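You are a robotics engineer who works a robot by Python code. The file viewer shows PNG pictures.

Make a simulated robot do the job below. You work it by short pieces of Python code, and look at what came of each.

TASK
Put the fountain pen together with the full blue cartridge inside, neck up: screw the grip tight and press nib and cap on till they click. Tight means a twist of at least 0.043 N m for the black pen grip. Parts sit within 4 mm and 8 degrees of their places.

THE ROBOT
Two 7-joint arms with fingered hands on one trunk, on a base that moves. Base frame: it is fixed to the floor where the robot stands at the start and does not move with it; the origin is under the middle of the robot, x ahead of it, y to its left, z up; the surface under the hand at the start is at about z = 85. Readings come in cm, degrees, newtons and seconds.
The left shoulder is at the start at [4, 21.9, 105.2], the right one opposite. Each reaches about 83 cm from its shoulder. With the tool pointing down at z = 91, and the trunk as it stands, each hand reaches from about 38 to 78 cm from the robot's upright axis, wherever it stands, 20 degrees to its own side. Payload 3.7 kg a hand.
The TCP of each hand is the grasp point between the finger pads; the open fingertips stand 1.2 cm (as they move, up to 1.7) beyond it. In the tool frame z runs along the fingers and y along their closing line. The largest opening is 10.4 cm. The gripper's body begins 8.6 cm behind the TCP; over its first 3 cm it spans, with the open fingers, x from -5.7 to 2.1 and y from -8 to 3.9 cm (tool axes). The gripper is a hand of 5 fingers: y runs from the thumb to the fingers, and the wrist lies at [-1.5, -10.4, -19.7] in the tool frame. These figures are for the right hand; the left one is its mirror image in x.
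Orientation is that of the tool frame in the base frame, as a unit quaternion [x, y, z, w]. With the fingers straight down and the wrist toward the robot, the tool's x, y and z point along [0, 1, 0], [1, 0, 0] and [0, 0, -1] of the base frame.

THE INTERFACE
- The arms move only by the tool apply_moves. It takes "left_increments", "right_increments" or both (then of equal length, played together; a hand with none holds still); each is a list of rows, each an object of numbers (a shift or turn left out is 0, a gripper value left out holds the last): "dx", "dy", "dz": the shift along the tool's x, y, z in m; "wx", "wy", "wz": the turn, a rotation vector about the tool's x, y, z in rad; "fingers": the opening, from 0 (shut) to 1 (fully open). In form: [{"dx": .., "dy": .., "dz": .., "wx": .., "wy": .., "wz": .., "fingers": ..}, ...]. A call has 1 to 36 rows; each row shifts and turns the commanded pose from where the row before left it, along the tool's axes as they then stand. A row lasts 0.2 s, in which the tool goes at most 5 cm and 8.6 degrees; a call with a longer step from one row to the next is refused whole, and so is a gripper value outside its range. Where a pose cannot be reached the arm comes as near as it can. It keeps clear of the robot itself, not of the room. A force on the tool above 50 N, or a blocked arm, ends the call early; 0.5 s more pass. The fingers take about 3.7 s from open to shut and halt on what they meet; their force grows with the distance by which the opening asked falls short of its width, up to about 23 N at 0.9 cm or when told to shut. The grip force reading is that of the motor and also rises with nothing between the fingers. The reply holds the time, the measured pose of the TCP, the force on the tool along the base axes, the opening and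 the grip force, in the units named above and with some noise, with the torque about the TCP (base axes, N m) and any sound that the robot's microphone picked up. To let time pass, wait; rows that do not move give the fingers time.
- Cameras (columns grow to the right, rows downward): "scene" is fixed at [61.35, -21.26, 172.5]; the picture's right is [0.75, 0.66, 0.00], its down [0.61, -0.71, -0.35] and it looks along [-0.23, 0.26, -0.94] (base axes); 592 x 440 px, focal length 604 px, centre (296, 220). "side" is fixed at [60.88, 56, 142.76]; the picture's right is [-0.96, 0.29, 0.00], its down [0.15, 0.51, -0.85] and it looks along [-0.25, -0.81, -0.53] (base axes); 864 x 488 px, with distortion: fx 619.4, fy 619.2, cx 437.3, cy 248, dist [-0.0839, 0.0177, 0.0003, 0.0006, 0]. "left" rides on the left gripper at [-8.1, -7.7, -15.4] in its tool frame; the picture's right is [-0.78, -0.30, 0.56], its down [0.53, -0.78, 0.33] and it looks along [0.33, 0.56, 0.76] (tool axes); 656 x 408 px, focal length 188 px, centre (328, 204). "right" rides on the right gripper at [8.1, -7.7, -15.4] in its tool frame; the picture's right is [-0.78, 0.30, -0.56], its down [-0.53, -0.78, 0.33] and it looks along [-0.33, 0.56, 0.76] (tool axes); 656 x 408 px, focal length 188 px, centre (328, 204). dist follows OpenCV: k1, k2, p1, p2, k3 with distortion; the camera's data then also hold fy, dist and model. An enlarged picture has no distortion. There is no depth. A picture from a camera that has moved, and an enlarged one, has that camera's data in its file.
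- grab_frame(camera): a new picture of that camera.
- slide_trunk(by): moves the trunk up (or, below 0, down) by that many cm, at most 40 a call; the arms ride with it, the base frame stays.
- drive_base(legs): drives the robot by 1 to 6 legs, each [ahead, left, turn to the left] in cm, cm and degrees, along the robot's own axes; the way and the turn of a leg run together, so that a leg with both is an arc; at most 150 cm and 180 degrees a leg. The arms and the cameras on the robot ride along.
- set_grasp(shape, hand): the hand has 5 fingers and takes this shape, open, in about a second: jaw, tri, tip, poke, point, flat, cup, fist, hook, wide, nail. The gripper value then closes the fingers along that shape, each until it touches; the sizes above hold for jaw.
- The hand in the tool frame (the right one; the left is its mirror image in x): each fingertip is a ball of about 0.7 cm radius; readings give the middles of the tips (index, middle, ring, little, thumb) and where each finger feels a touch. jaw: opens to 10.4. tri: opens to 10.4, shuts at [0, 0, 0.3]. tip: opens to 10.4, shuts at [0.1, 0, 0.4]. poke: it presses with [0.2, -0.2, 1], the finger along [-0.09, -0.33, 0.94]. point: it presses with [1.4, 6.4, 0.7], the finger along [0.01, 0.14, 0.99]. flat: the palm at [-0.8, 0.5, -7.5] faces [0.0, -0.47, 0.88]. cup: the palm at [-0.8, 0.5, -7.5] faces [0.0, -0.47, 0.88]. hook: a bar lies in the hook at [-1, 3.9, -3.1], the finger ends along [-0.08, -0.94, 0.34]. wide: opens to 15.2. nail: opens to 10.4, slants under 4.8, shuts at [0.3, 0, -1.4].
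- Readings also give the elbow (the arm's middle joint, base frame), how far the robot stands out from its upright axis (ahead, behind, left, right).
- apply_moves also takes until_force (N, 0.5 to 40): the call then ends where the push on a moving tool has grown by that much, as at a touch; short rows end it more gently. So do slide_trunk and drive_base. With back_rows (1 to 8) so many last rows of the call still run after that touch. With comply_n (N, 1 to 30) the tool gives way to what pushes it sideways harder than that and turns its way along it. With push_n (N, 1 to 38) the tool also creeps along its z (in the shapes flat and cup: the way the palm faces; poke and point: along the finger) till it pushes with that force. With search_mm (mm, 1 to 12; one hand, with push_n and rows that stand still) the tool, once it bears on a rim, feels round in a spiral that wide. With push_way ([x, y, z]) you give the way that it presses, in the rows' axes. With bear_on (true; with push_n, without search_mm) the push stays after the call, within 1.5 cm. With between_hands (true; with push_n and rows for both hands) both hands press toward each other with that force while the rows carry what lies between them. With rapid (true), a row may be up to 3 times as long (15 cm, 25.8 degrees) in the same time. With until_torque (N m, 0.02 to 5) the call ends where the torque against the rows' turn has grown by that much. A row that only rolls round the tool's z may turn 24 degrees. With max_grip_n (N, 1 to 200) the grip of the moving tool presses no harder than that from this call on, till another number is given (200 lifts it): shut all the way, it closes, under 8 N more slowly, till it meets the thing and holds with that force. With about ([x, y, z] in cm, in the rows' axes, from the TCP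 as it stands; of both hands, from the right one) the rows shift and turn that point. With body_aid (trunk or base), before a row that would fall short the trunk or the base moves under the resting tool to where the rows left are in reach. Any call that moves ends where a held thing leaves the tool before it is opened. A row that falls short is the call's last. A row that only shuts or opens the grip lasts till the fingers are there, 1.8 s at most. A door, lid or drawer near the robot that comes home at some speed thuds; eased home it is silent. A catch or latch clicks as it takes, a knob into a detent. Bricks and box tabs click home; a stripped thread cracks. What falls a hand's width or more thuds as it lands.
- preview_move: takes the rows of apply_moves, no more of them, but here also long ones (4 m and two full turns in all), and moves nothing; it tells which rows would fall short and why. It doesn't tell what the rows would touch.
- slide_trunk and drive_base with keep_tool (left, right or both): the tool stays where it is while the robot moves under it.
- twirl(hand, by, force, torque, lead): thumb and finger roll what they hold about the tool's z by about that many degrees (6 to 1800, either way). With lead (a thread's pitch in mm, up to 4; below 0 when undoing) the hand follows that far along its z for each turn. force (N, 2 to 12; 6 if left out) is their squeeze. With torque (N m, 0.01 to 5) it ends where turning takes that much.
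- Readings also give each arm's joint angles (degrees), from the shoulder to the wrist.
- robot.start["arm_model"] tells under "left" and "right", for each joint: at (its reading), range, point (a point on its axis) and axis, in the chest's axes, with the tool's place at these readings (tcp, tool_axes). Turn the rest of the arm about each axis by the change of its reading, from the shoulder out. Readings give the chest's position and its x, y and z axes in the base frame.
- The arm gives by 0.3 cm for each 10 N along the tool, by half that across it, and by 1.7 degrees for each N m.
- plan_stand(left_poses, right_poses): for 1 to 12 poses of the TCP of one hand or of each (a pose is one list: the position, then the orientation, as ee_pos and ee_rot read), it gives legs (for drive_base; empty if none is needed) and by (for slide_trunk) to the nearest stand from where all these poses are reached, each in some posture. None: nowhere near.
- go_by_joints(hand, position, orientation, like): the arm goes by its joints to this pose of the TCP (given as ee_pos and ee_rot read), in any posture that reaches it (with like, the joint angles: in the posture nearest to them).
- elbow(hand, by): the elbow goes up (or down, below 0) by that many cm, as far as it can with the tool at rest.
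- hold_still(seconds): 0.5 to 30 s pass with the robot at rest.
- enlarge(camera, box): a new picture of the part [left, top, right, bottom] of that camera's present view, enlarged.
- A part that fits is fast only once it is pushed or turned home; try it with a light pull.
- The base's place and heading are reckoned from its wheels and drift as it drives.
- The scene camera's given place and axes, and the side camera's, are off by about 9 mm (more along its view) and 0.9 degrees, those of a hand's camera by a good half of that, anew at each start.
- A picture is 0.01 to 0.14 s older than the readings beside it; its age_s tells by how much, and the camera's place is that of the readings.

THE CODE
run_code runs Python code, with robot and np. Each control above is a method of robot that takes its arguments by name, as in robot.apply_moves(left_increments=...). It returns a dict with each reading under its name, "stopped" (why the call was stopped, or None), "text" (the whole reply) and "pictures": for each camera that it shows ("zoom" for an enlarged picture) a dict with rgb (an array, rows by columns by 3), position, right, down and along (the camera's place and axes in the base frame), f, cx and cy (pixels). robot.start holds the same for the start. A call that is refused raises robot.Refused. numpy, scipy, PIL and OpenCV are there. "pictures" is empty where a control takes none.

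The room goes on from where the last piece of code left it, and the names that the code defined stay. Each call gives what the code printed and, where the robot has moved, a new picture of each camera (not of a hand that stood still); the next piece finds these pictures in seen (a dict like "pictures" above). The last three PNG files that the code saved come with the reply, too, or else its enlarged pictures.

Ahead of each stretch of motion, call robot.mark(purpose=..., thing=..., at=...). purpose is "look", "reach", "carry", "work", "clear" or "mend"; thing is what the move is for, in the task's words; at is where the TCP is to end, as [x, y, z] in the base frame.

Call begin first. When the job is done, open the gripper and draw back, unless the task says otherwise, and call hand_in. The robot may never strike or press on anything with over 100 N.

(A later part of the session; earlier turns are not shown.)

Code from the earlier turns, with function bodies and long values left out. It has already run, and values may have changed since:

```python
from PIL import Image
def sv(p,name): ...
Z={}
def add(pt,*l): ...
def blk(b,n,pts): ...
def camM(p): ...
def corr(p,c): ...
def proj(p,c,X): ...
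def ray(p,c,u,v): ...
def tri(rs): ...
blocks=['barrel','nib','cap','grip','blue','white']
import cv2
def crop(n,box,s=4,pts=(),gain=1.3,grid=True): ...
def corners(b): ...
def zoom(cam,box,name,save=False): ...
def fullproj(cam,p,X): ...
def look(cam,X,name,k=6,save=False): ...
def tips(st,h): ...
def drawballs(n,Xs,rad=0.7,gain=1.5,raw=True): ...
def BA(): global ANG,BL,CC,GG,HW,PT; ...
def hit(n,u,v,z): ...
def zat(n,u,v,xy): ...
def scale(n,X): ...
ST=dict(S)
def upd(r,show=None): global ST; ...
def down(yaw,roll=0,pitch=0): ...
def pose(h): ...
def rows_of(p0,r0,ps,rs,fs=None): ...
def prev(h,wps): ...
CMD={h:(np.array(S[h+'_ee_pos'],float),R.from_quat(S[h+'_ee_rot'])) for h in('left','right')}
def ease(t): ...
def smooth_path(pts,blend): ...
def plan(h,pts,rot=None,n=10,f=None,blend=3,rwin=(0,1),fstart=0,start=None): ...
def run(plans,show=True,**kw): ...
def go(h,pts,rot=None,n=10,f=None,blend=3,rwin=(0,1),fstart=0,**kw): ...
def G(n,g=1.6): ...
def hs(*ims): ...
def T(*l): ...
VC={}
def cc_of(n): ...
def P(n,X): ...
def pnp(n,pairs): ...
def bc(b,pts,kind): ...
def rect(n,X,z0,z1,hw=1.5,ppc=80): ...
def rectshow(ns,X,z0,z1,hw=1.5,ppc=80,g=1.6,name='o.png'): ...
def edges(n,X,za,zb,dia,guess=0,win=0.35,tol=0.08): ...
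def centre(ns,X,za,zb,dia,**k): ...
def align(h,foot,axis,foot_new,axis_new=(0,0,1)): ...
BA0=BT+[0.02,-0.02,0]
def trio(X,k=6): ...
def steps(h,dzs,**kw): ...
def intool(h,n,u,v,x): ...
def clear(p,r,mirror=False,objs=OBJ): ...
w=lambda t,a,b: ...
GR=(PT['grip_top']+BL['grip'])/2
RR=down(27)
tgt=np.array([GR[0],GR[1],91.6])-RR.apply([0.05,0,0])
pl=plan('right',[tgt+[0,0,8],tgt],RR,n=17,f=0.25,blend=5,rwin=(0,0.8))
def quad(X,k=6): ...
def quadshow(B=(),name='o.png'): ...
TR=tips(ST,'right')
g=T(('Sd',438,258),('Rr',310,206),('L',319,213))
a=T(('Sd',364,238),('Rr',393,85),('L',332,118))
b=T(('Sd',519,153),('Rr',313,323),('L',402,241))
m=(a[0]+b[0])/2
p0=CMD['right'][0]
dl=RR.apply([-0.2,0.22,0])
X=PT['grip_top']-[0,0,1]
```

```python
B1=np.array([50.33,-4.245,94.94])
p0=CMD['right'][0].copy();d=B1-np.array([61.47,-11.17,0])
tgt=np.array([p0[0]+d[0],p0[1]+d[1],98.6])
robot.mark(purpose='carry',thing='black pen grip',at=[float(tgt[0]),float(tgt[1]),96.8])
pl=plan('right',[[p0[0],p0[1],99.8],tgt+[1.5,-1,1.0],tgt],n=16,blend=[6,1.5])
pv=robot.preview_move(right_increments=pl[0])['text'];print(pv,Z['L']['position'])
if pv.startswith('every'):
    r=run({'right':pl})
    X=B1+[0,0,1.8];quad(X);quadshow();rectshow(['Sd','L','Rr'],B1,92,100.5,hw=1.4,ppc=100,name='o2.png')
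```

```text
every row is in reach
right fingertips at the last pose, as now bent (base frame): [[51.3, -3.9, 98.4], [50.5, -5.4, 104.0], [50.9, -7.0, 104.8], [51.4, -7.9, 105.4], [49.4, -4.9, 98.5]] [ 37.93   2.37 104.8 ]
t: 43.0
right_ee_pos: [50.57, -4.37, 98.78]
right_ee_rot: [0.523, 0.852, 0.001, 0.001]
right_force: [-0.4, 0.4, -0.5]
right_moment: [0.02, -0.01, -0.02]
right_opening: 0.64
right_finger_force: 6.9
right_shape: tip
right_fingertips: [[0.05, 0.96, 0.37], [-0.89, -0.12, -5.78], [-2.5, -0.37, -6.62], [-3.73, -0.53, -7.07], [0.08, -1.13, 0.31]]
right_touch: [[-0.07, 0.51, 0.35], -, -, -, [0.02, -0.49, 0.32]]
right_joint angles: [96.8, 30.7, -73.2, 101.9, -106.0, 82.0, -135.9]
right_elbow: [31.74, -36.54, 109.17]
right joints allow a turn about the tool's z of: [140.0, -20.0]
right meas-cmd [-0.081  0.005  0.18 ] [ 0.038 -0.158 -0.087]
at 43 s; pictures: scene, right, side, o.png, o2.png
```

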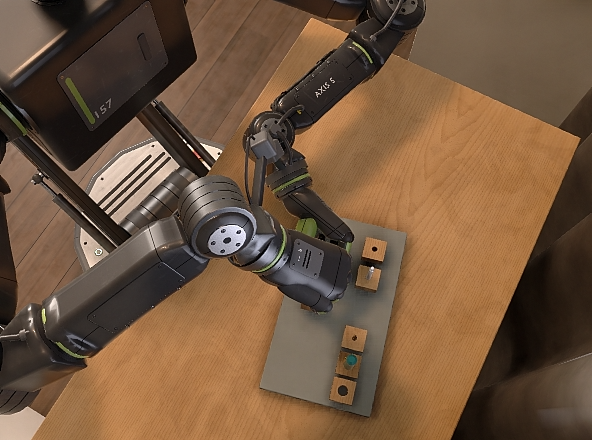

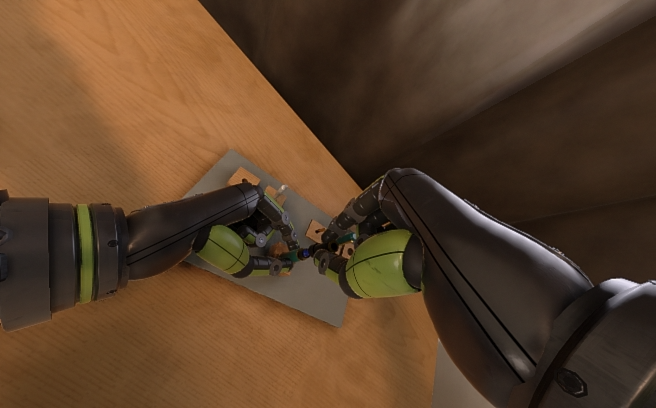

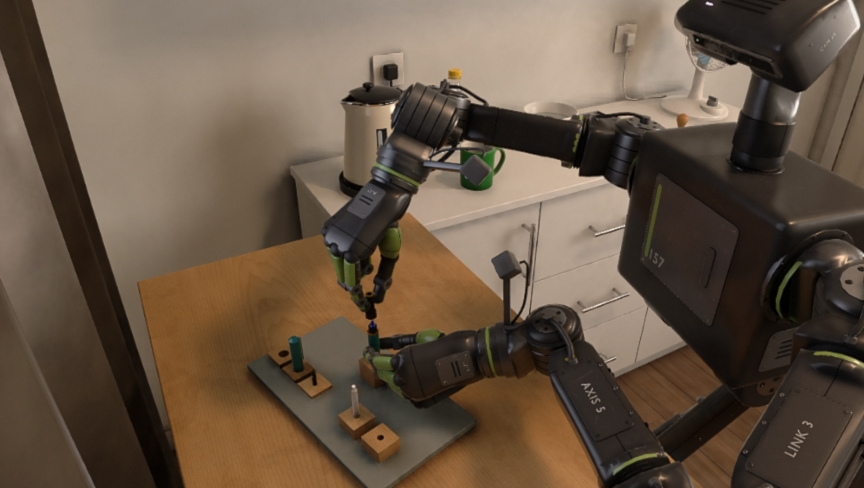

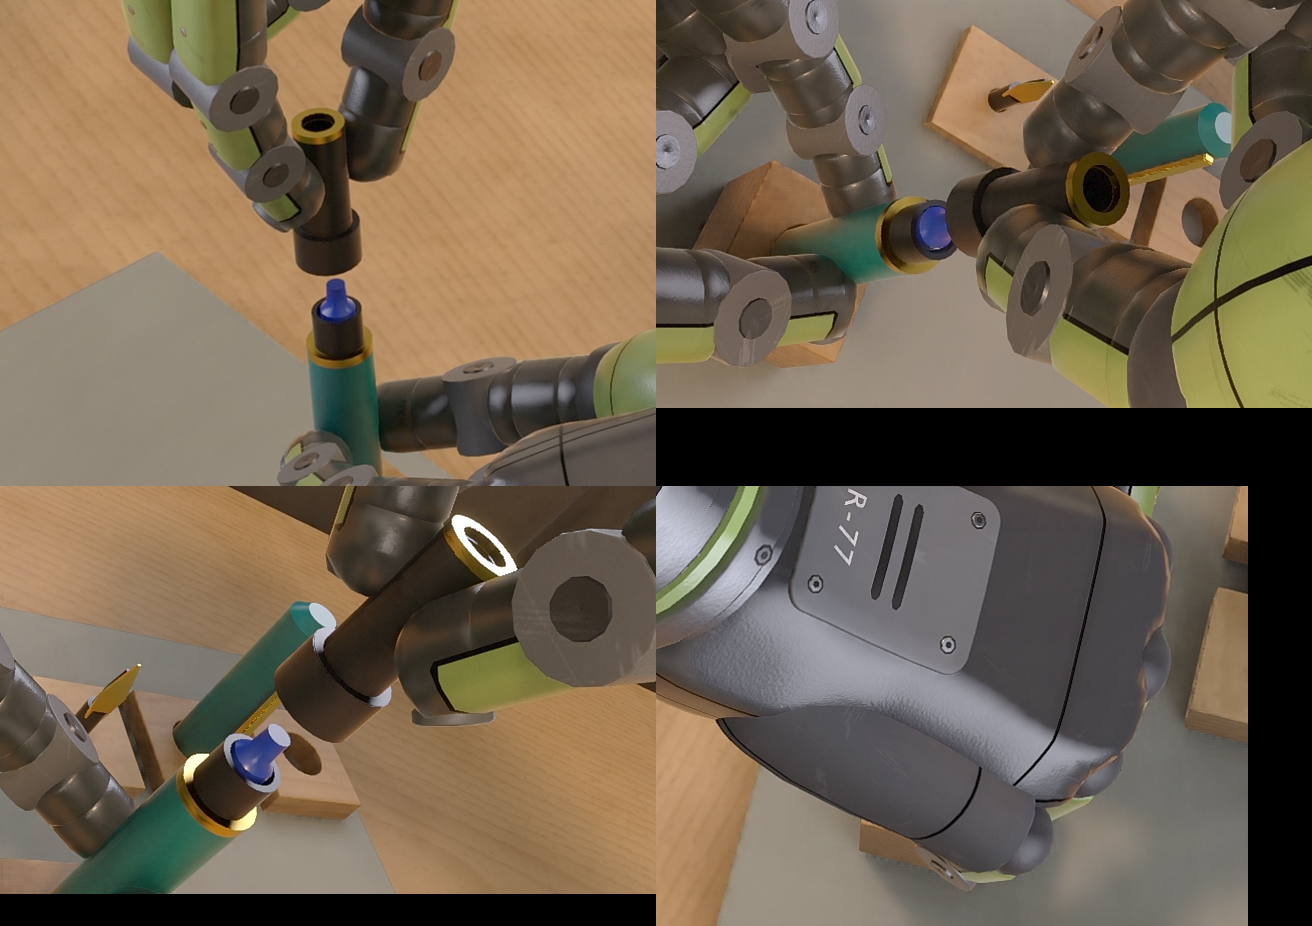

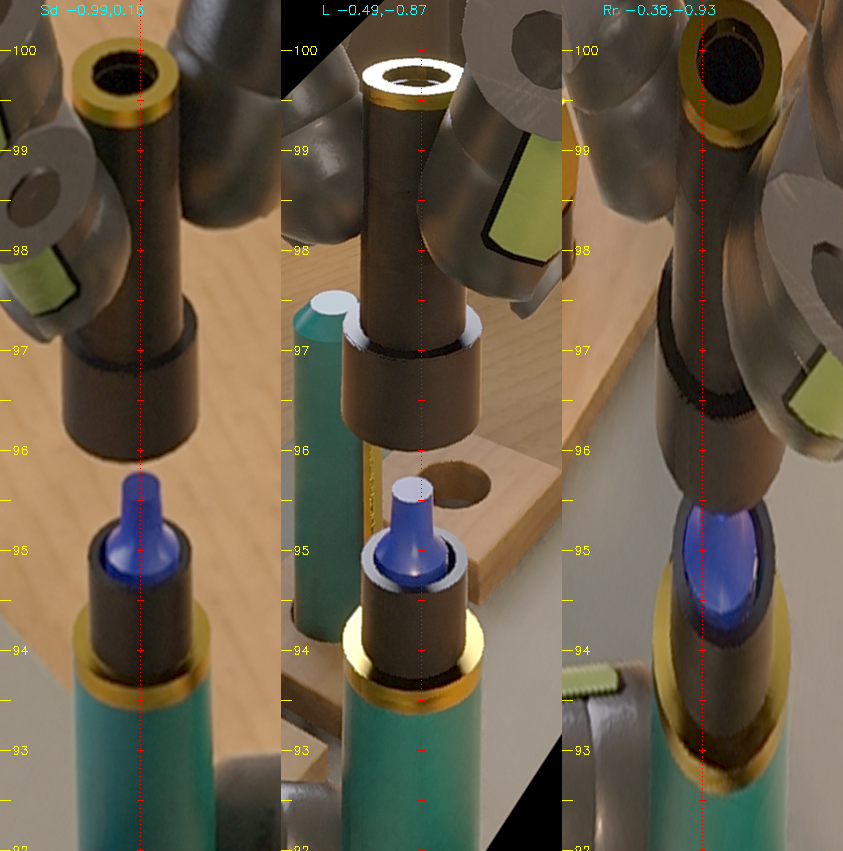

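```python
p0=CMD['right'][0]
r=go('right',[p0+[-0.085,0.015,-0.6],p0+[-0.088,0.02,-1.25]],n=5,blend=0.3,show=False)
X=B1+[0,0,1];trio(X);rectshow(['Sd','L','Rr'],B1,92.5,99,hw=1.25,ppc=120)
```

```text
right meas-cmd [-0.163 -0.045  0.31 ] [-0.098  0.06   0.07 ]
at 44 s; pictures: scene, right, side, o.png
```

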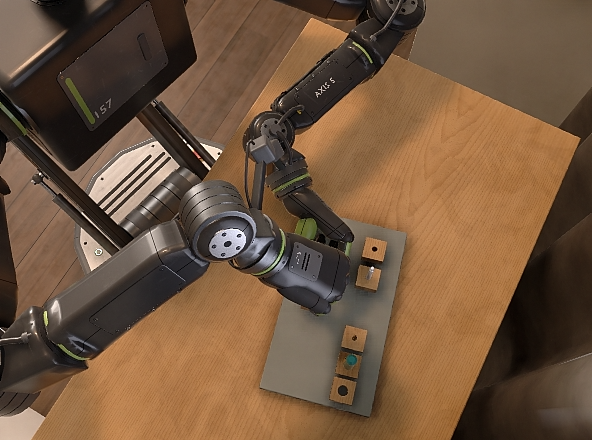

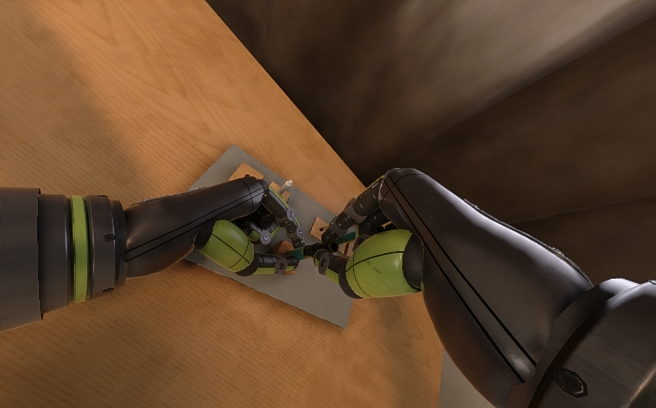

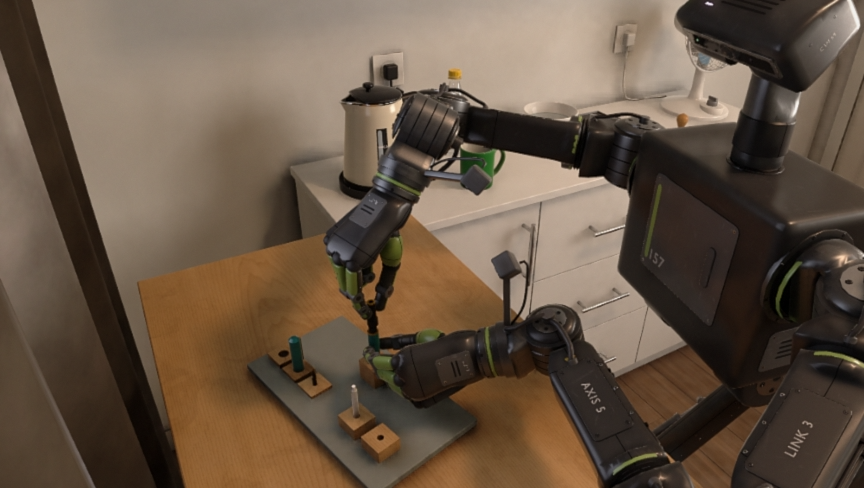

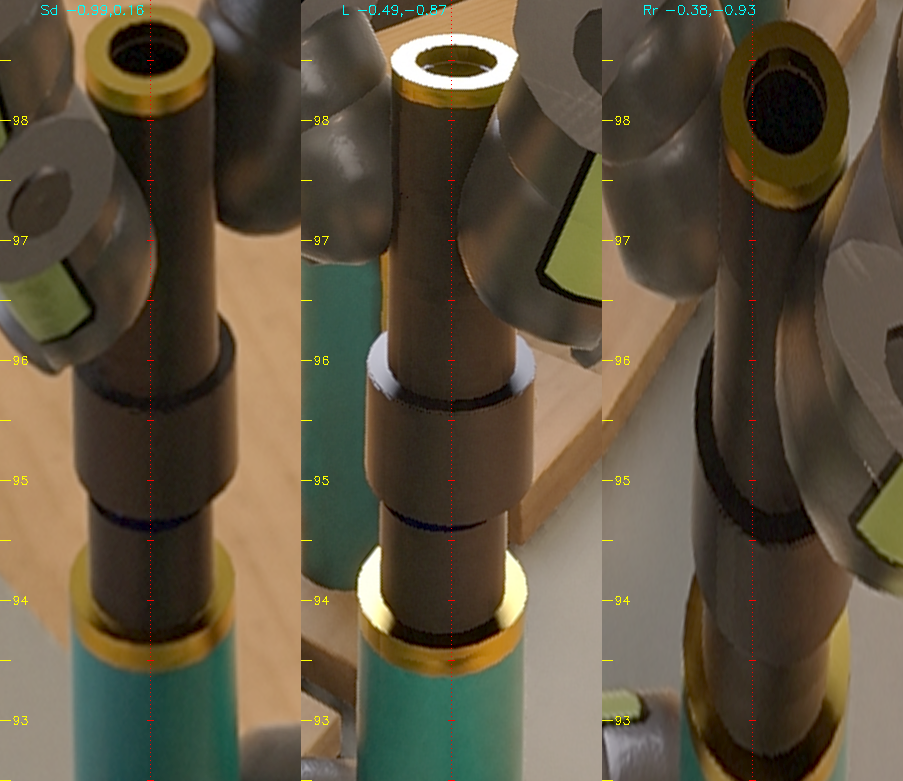

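```python
AX=np.array([0.015,-0.02,1.0])
def steps(h,dzs,first=(0,0),ax=AX,**kw):
    p0,r0=CMD[h];q=p0+[first[0],first[1],0];ps=[q+ax*z for z in np.cumsum(dzs)]
    off=pose(h)[0][2]-p0[2]
    r=run({h:(rows_of(p0,r0,ps,[r0]*len(ps)),(ps[-1],r0))},**kw)
    if r['stopped']: CMD[h]=(q+ax*(pose(h)[0][2]-off-p0[2]),r0)
    return r
r=steps('right',[0,-.05,-.06,-.06,-.07,-.08,-.1,-.12,-.12,-.12,-.12,-.12],first=(0.055,0.025),until_force=2.5)
trio(X);rectshow(['Sd','L','Rr'],B1,92.5,99,hw=1.25,ppc=120)
```

```text
t: 47.2
right_ee_pos: [50.29, -4.39, 96.84]
right_ee_rot: [0.522, 0.853, 0.0, 0.0]
right_force: [0.2, 0.0, 1.3]
right_moment: [-0.01, 0.01, -0.04]
right_opening: 0.64
right_finger_force: 7.6
right_shape: tip
right_fingertips: [[0.05, 0.96, 0.37], [-0.89, -0.12, -5.78], [-2.5, -0.37, -6.62], [-3.73, -0.53, -7.07], [0.08, -1.13, 0.31]]
right_touch: [[0.04, 0.48, 0.45], -, -, -, [0.01, -0.52, 0.3]]
right_joint angles: [94.8, 31.4, -74.3, 103.5, -108.0, 80.4, -134.9]
right_elbow: [32.09, -36.96, 108.08]
right joints allow a turn about the tool's z of: [150.0, -20.0]
stopped in row 12 (right hand): the force on the tool changed by as much as was asked; the commanded pose now lies on the row's line, as far along as the tool got
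right meas-cmd [-0.313 -0.08   0.51 ] [0.   0.   0.07]
at 47 s; pictures: scene, right, side, o.png
```

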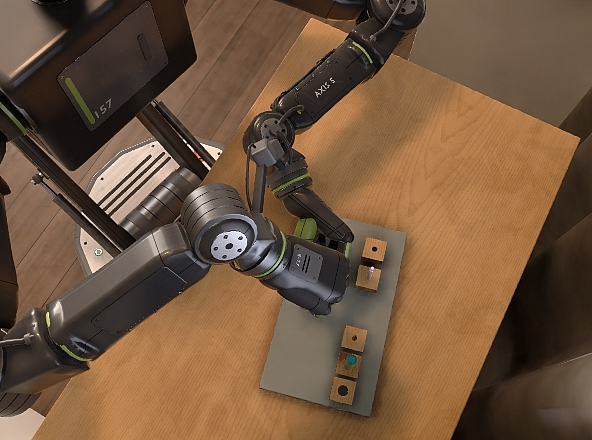

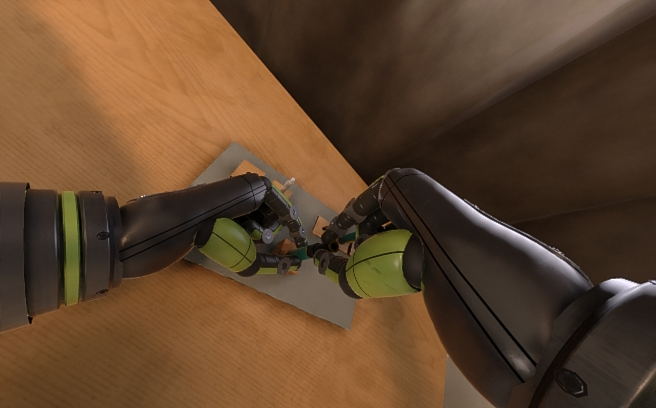

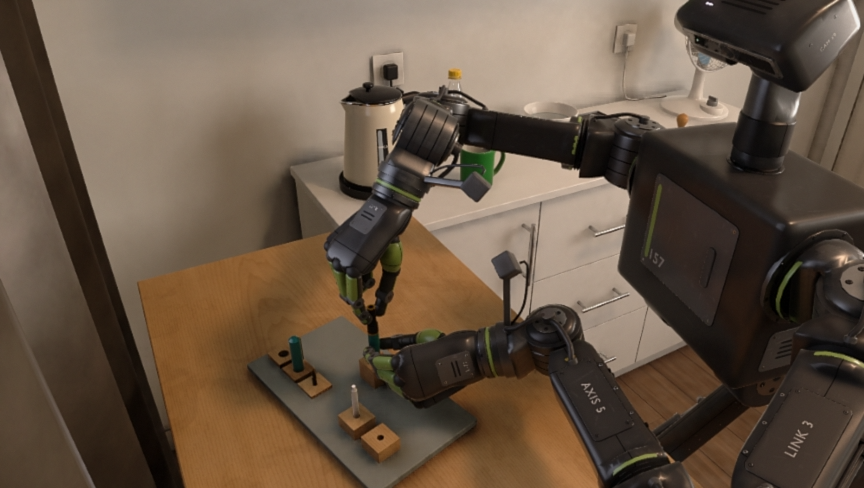

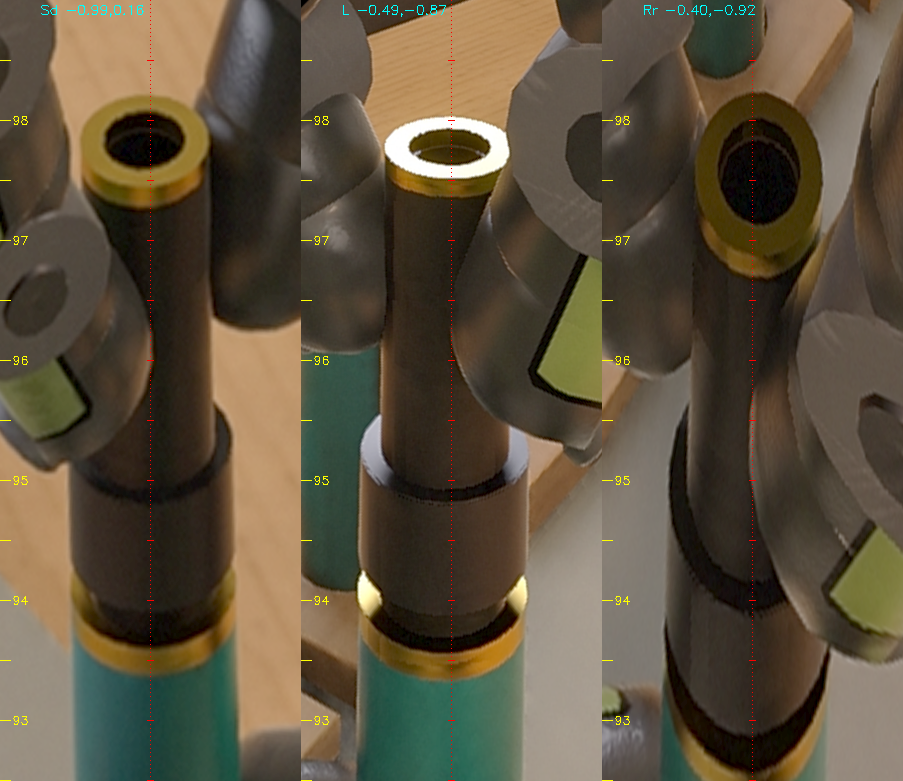

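```python
robot.mark(purpose='work',thing='black pen grip',at=[50.4,-4.35,96.55])
r=upd(robot.twirl(hand='right',by=270,force=7,torque=0.055,lead=2),'both')
trio(X);rectshow(['Sd','L','Rr'],B1,92.5,99,hw=1.25,ppc=120)
```

```text
t: 58.0
left_ee_pos: [50.01, -3.75, 91.42]
left_ee_rot: [0.414, 0.717, -0.281, 0.486]
left_force: [-1.3, 3.3, 1.1]
left_moment: [-0.03, 0.03, -0.01]
left_opening: 0.88
left_finger_force: 13.8
left_shape: tip
left_fingertips: [[-0.16, 0.94, 0.45], [0.77, -0.19, -5.88], [2.44, -0.36, -6.44], [3.69, -0.45, -6.99], [-0.07, -0.96, 0.19]]
left_touch: [[-0.16, 0.54, 0.43], -, -, -, [-0.11, -0.53, 0.43]]
left_joint angles: [72.3, 31.4, -87.8, 124.6, 2.4, -73.4, 158.1]
left_elbow: [30.51, 36.65, 96.42]
right_ee_pos: [50.41, -4.36, 96.79]
right_ee_rot: [0.522, 0.853, 0.0, 0.0]
right_force: [0.1, -0.4, 0.2]
right_moment: [-0.01, -0.03, 0.02]
right_opening: 1.47
right_finger_force: 0.0
right_shape: tip
right_fingertips: [[0.45, 1.41, 0.46], [-0.95, -0.23, -5.09], [-2.59, -0.64, -5.89], [-3.58, -0.66, -6.44], [-0.44, -1.5, 0.33]]
right_joint angles: [94.6, 31.4, -74.4, 103.6, -108.2, 80.3, -134.8]
right_elbow: [31.76, -37.01, 107.89]
fingers rolled: 284.0
strokes: 5
at 58 s; pictures: scene, right, left, side, o.png
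```

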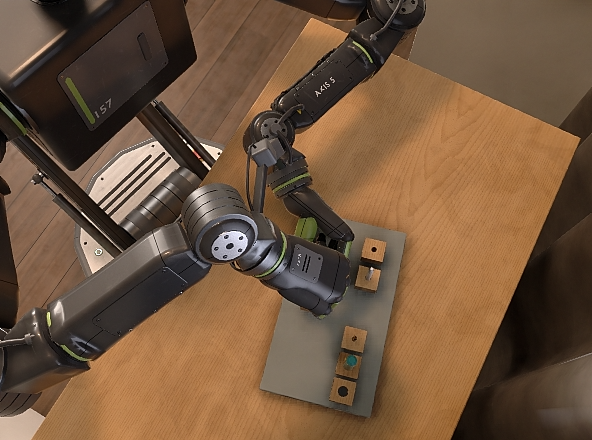

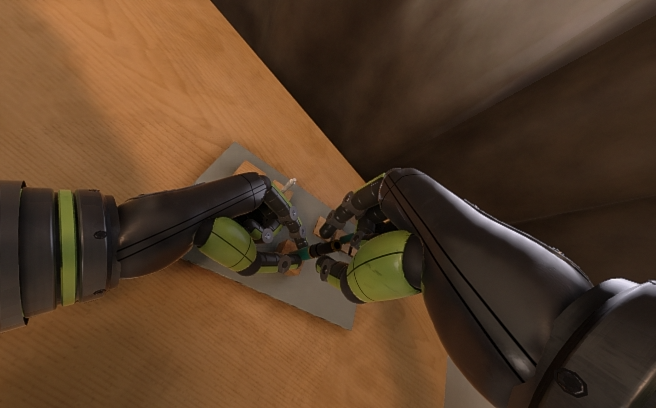

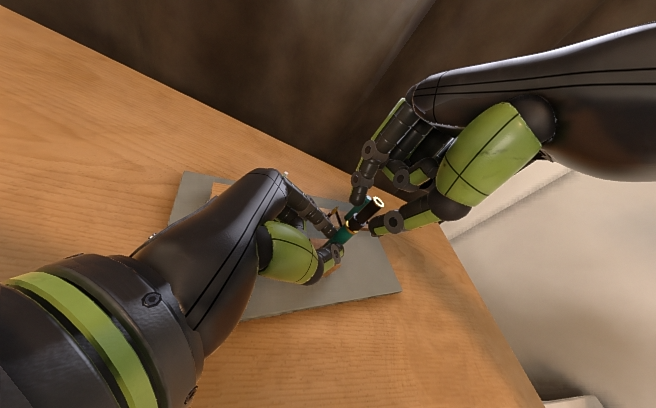

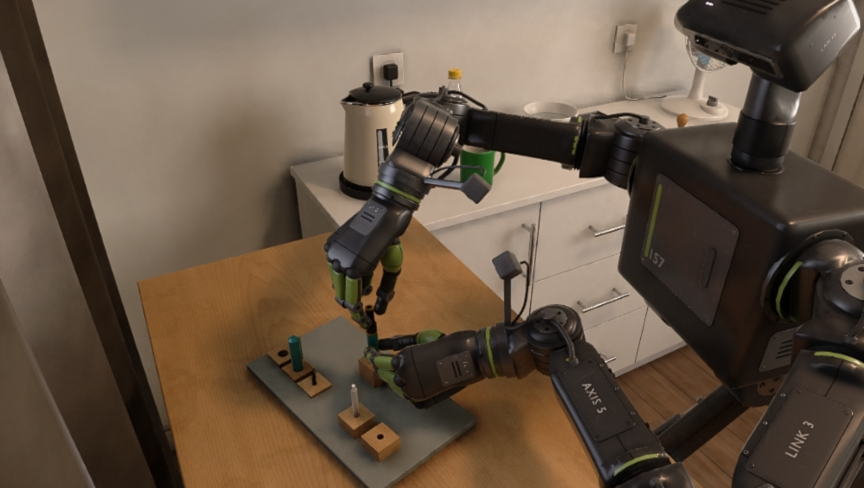

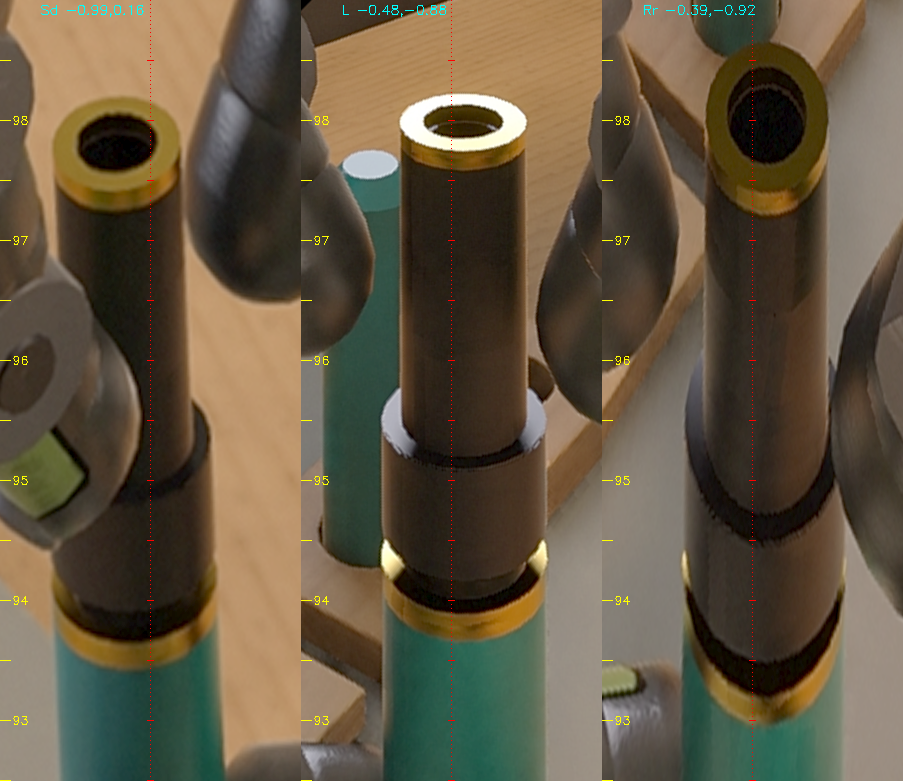

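```python
X=np.array([50.3,-4.3,91.5]);TL=tips(ST,'left');print(TL[[0,4]])
VC.pop('L',None)
quad(X,5);quadshow(TL[[0,4]])
zoom('scene',[320,320,385,410],'c2b');zoom('scene',[295,230,395,320],'c3b')
def dots(n,Xs,g=1.3):
    im=G(n,g).copy()
    for u,v in P(n,Xs): cv2.circle(im,(int(u*16),int(v*16)),24,(255,0,0),-1,cv2.LINE_AA,4)
    return im
allc=np.vstack([corners(b) for b in blocks])
Image.fromarray(hs(dots('c2b',allc),dots('c3b',allc))).save('o2.png')
```

```text
[[51.063 -3.694 91.402]
 [49.28  -4.405 91.415]]
at 58 s; pictures: o.png, o2.png
```

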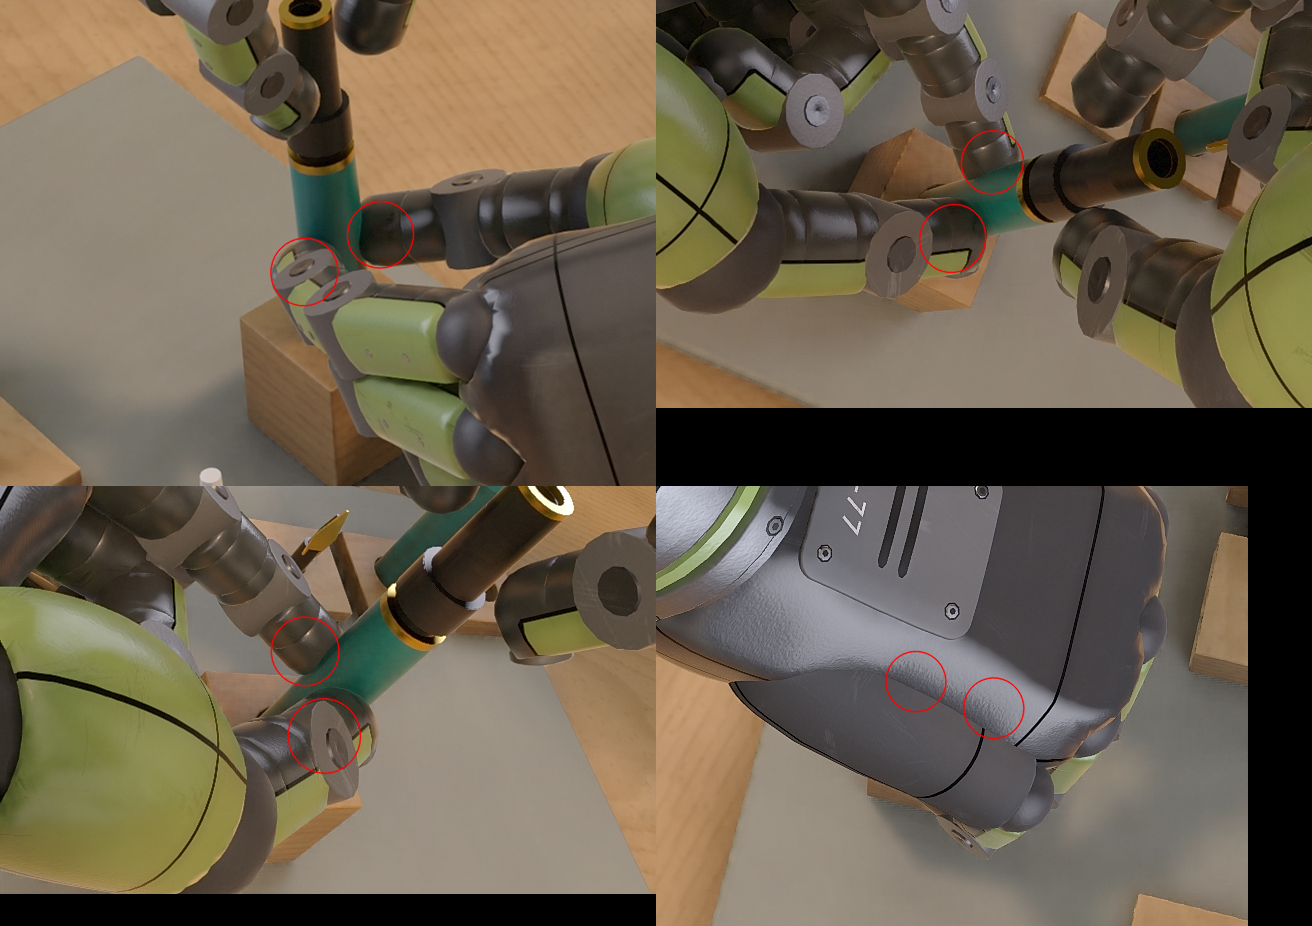

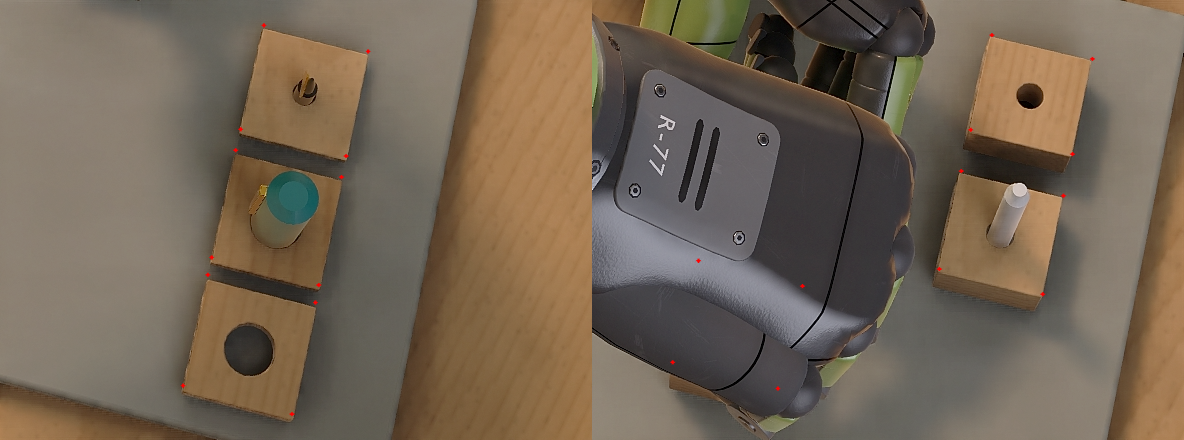

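```python
robot.mark(purpose='mend',thing='pen barrel',at=[50.25,-4.15,91.45])
p0,r0=CMD['left'];dl=np.array([0.13,-0.3,0])
ps=[p0,p0,p0+dl*0.3,p0+dl*0.7,p0+dl]
r=run({'left':(rows_of(p0,r0,ps,[r0]*5,[0.21]*5),(ps[-1],r0))})
TL=tips(ST,'left');print(TL[[0,4]],TL[[0,4]].mean(0))
quad(X,6);quadshow(TL[[0,4]])
```

```text
t: 60.1
left_ee_pos: [50.21, -4.27, 91.5]
left_ee_rot: [0.414, 0.717, -0.28, 0.486]
left_force: [-0.2, -0.2, -0.6]
left_moment: [-0.01, -0.01, -0.02]
left_opening: 2.03
left_finger_force: 0.1
left_shape: tip
left_fingertips: [[-0.01, 1.77, 0.37], [0.85, -0.43, -4.6], [2.5, -0.67, -5.5], [3.56, -0.8, -6.1], [0.13, -1.9, 0.29]]
left_joint angles: [67.3, 30.2, -82.3, 124.0, 1.8, -73.6, 153.0]
left_elbow: [30.51, 36.14, 94.47]
left joints allow a turn about the tool's z of: [230.0, -90.0]
left meas-cmd [-0.044 -0.046  0.015] [-0.175 -0.16   0.03 ]
[[51.916 -3.685 91.374]
 [48.676 -5.412 91.27 ]] [50.296 -4.549 91.322]
at 60 s; pictures: scene, left, side, o.png
```

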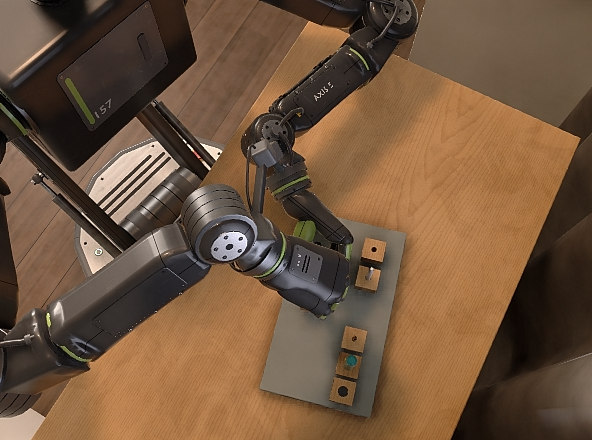

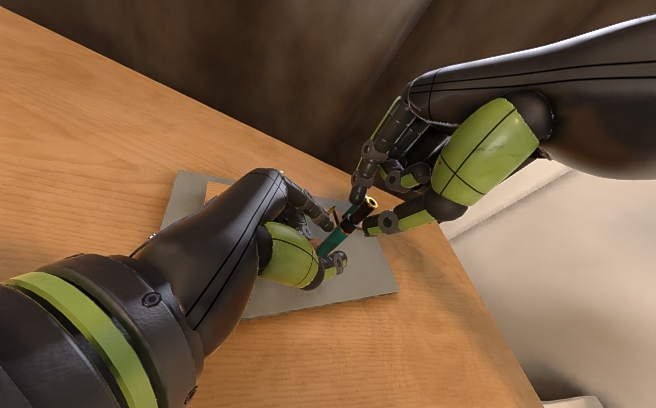

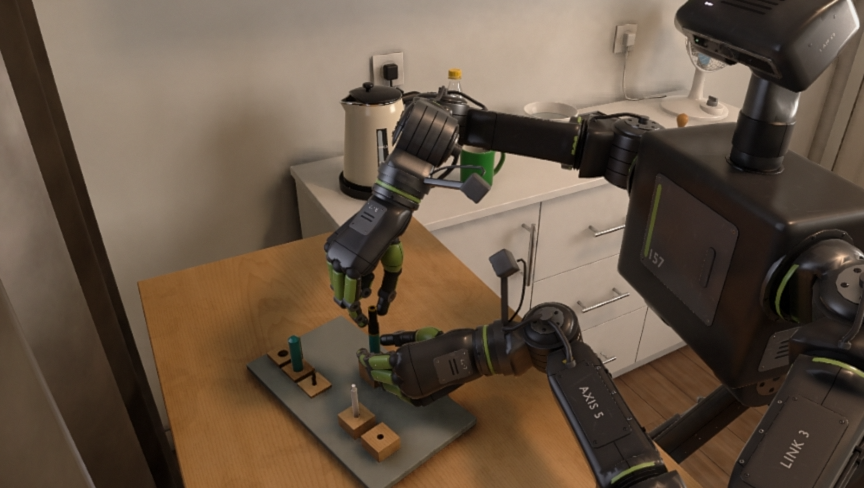

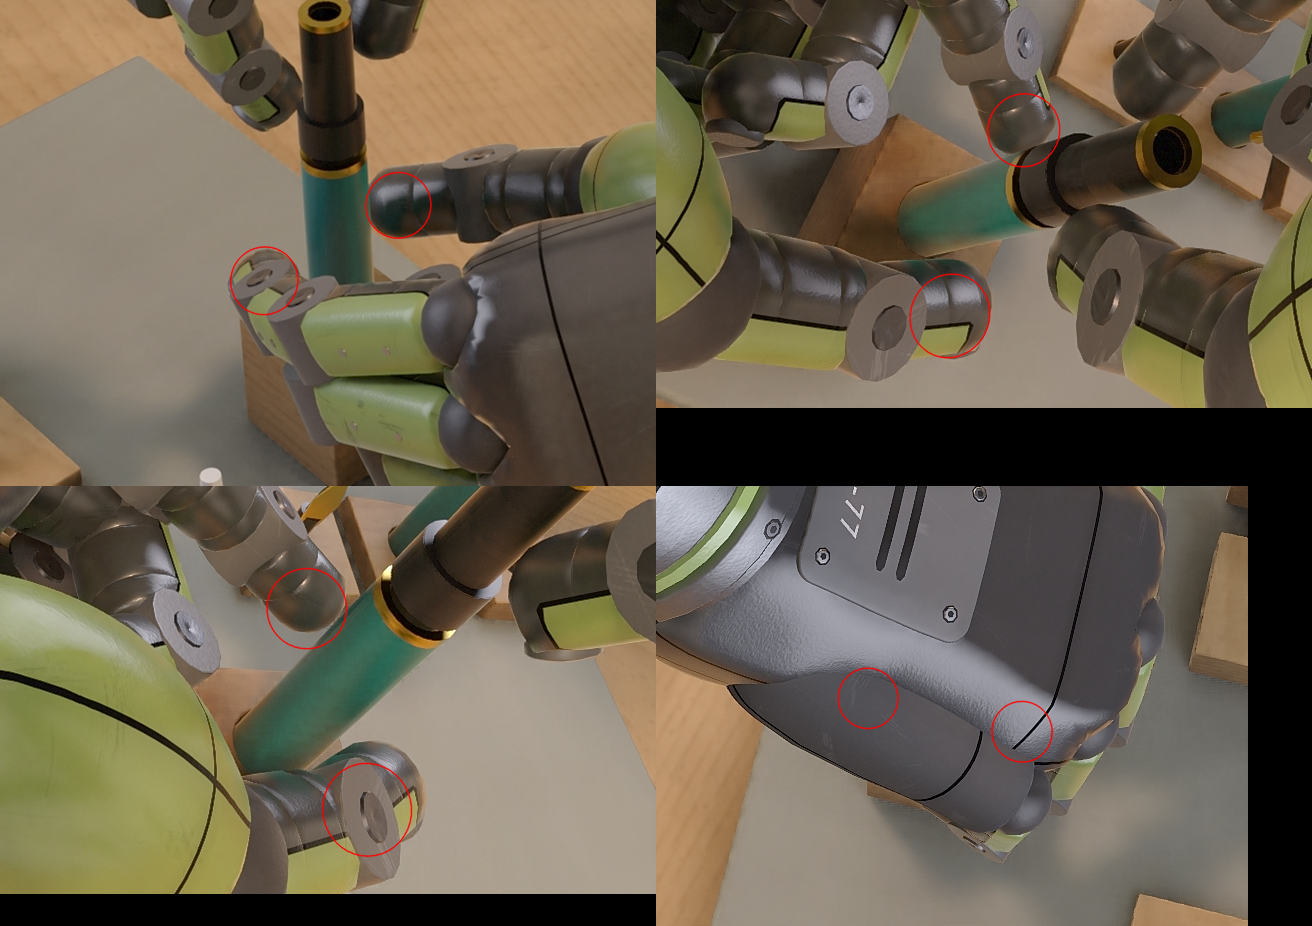

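```python
sh=T(('Sd',434,154),('Rr',385,187),('L',418,121));print(sh)
pnp('Rr',[(sh[0],385,187)]);pnp('L',[(sh[0],418,121)])
a=T(('Sd',365,282),('Rr',362,120),('L',307,108));b=T(('Sd',500,204),('Rr',292,303),('L',378,302));m=(a[0]+b[0])/2
print(a,b,m)
for z in (90.8,91.5,92.3,93): centre(['Sd','Rr','L'],sh[0],z,z+0.3,1.39,tol=0.05)
print('grip top',T(('Sd',424,11),('Rr',515,150)))
rectshow(['Sd','L','Rr'],sh[0],88.5,95,hw=3,ppc=70)
```

```text
(array([50.185, -4.217, 94.046]), [0.074, 0.084, 0.137])
Rr pnp [ 0.062 -0.008  0.007 -0.009 -0.056  0.013] [ 0.1 -0. ]
L pnp [-0.102  0.039  0.004  0.032  0.079 -0.013] [-0.1  0. ]
(array([51.935, -3.474, 91.516]), [0.013, 0.022, 0.015]) (array([48.72 , -5.2  , 91.562]), [0.087, 0.018, 0.071]) [50.328 -4.337 91.539]
z 90.95 off [0.023 0.002] | per view [-0.02   0.015 -0.04 ] dia [1.34 1.35 1.34] res [-0.002 -0.026  0.027]
z 91.65 off [0.029 0.003] | per view [-0.025  0.015 -0.045] dia [1.35 1.35 1.35] res [-0.003 -0.029  0.029]
z 92.45 off [0.02  0.012] | per view [-0.015  0.015 -0.055] dia [1.37 1.35 1.37] res [-0.003 -0.034  0.035]
z 93.15 off [0.033 0.042] | per view [-0.025 -0.045 -0.06 ] dia [1.35 1.41 1.36] res [-0.001 -0.007  0.007]
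grip top (array([50.246, -4.244, 97.68 ]), [0.03, 0.03])
at 60 s; pictures: o.png
```

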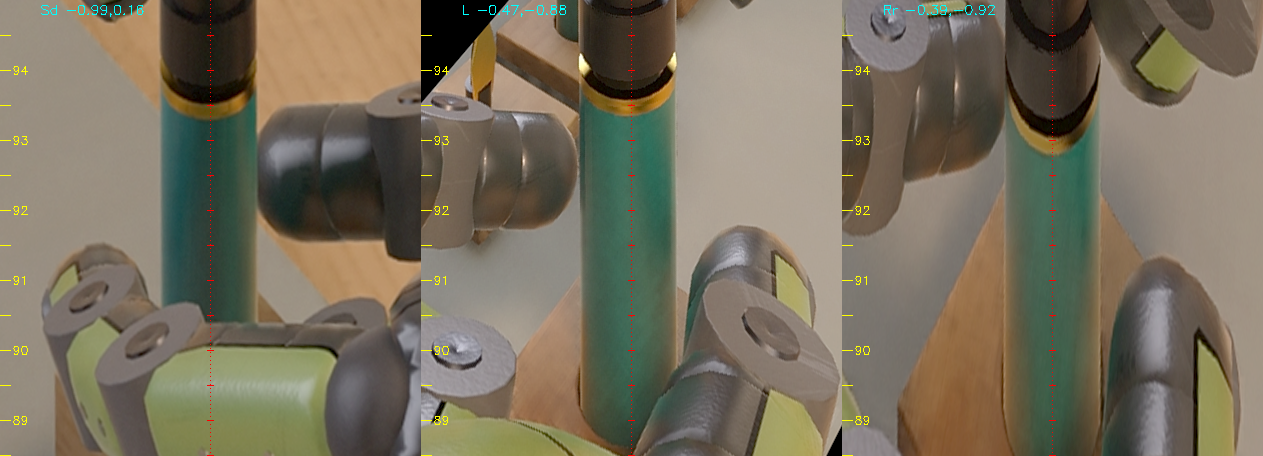

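```python
r=upd(robot.apply_moves(left_increments=[{'fingers':0.0}],max_grip_n=12),'left')
VC.pop('L',None);VC.pop('Rr',None)
X=B1+[0,0,0];trio(X,5);rectshow(['Sd','L','Rr'],B1,90,99,hw=2,ppc=90);quadshow(name='o2.png')
```

```text
t: 61.4
left_ee_pos: [50.21, -4.28, 91.35]
left_ee_rot: [0.414, 0.717, -0.281, 0.486]
left_force: [1.1, -2.4, 0.1]
left_mean force: [0.1, -0.65, -0.06]
left_moment: [-0.04, 0.01, 0.02]
left_opening: 0.76
left_finger_force: 11.7
left_shape: tip
left_fingertips: [[-0.19, 1.02, 0.41], [0.9, -0.26, -5.34], [2.48, -0.71, -5.98], [3.58, -0.74, -6.69], [-0.02, -1.06, 0.35]]
left_touch: [[-0.1, 0.69, 0.22], -, -, -, [-0.09, -0.56, 0.14]]
left_joint angles: [67.3, 30.1, -82.4, 123.9, 1.7, -73.6, 153.1]
left_elbow: [30.24, 35.81, 94.19]
left joints allow a turn about the tool's z of: [230.0, -90.0]
at 61 s; pictures: scene, left, side, o.png, o2.png
```

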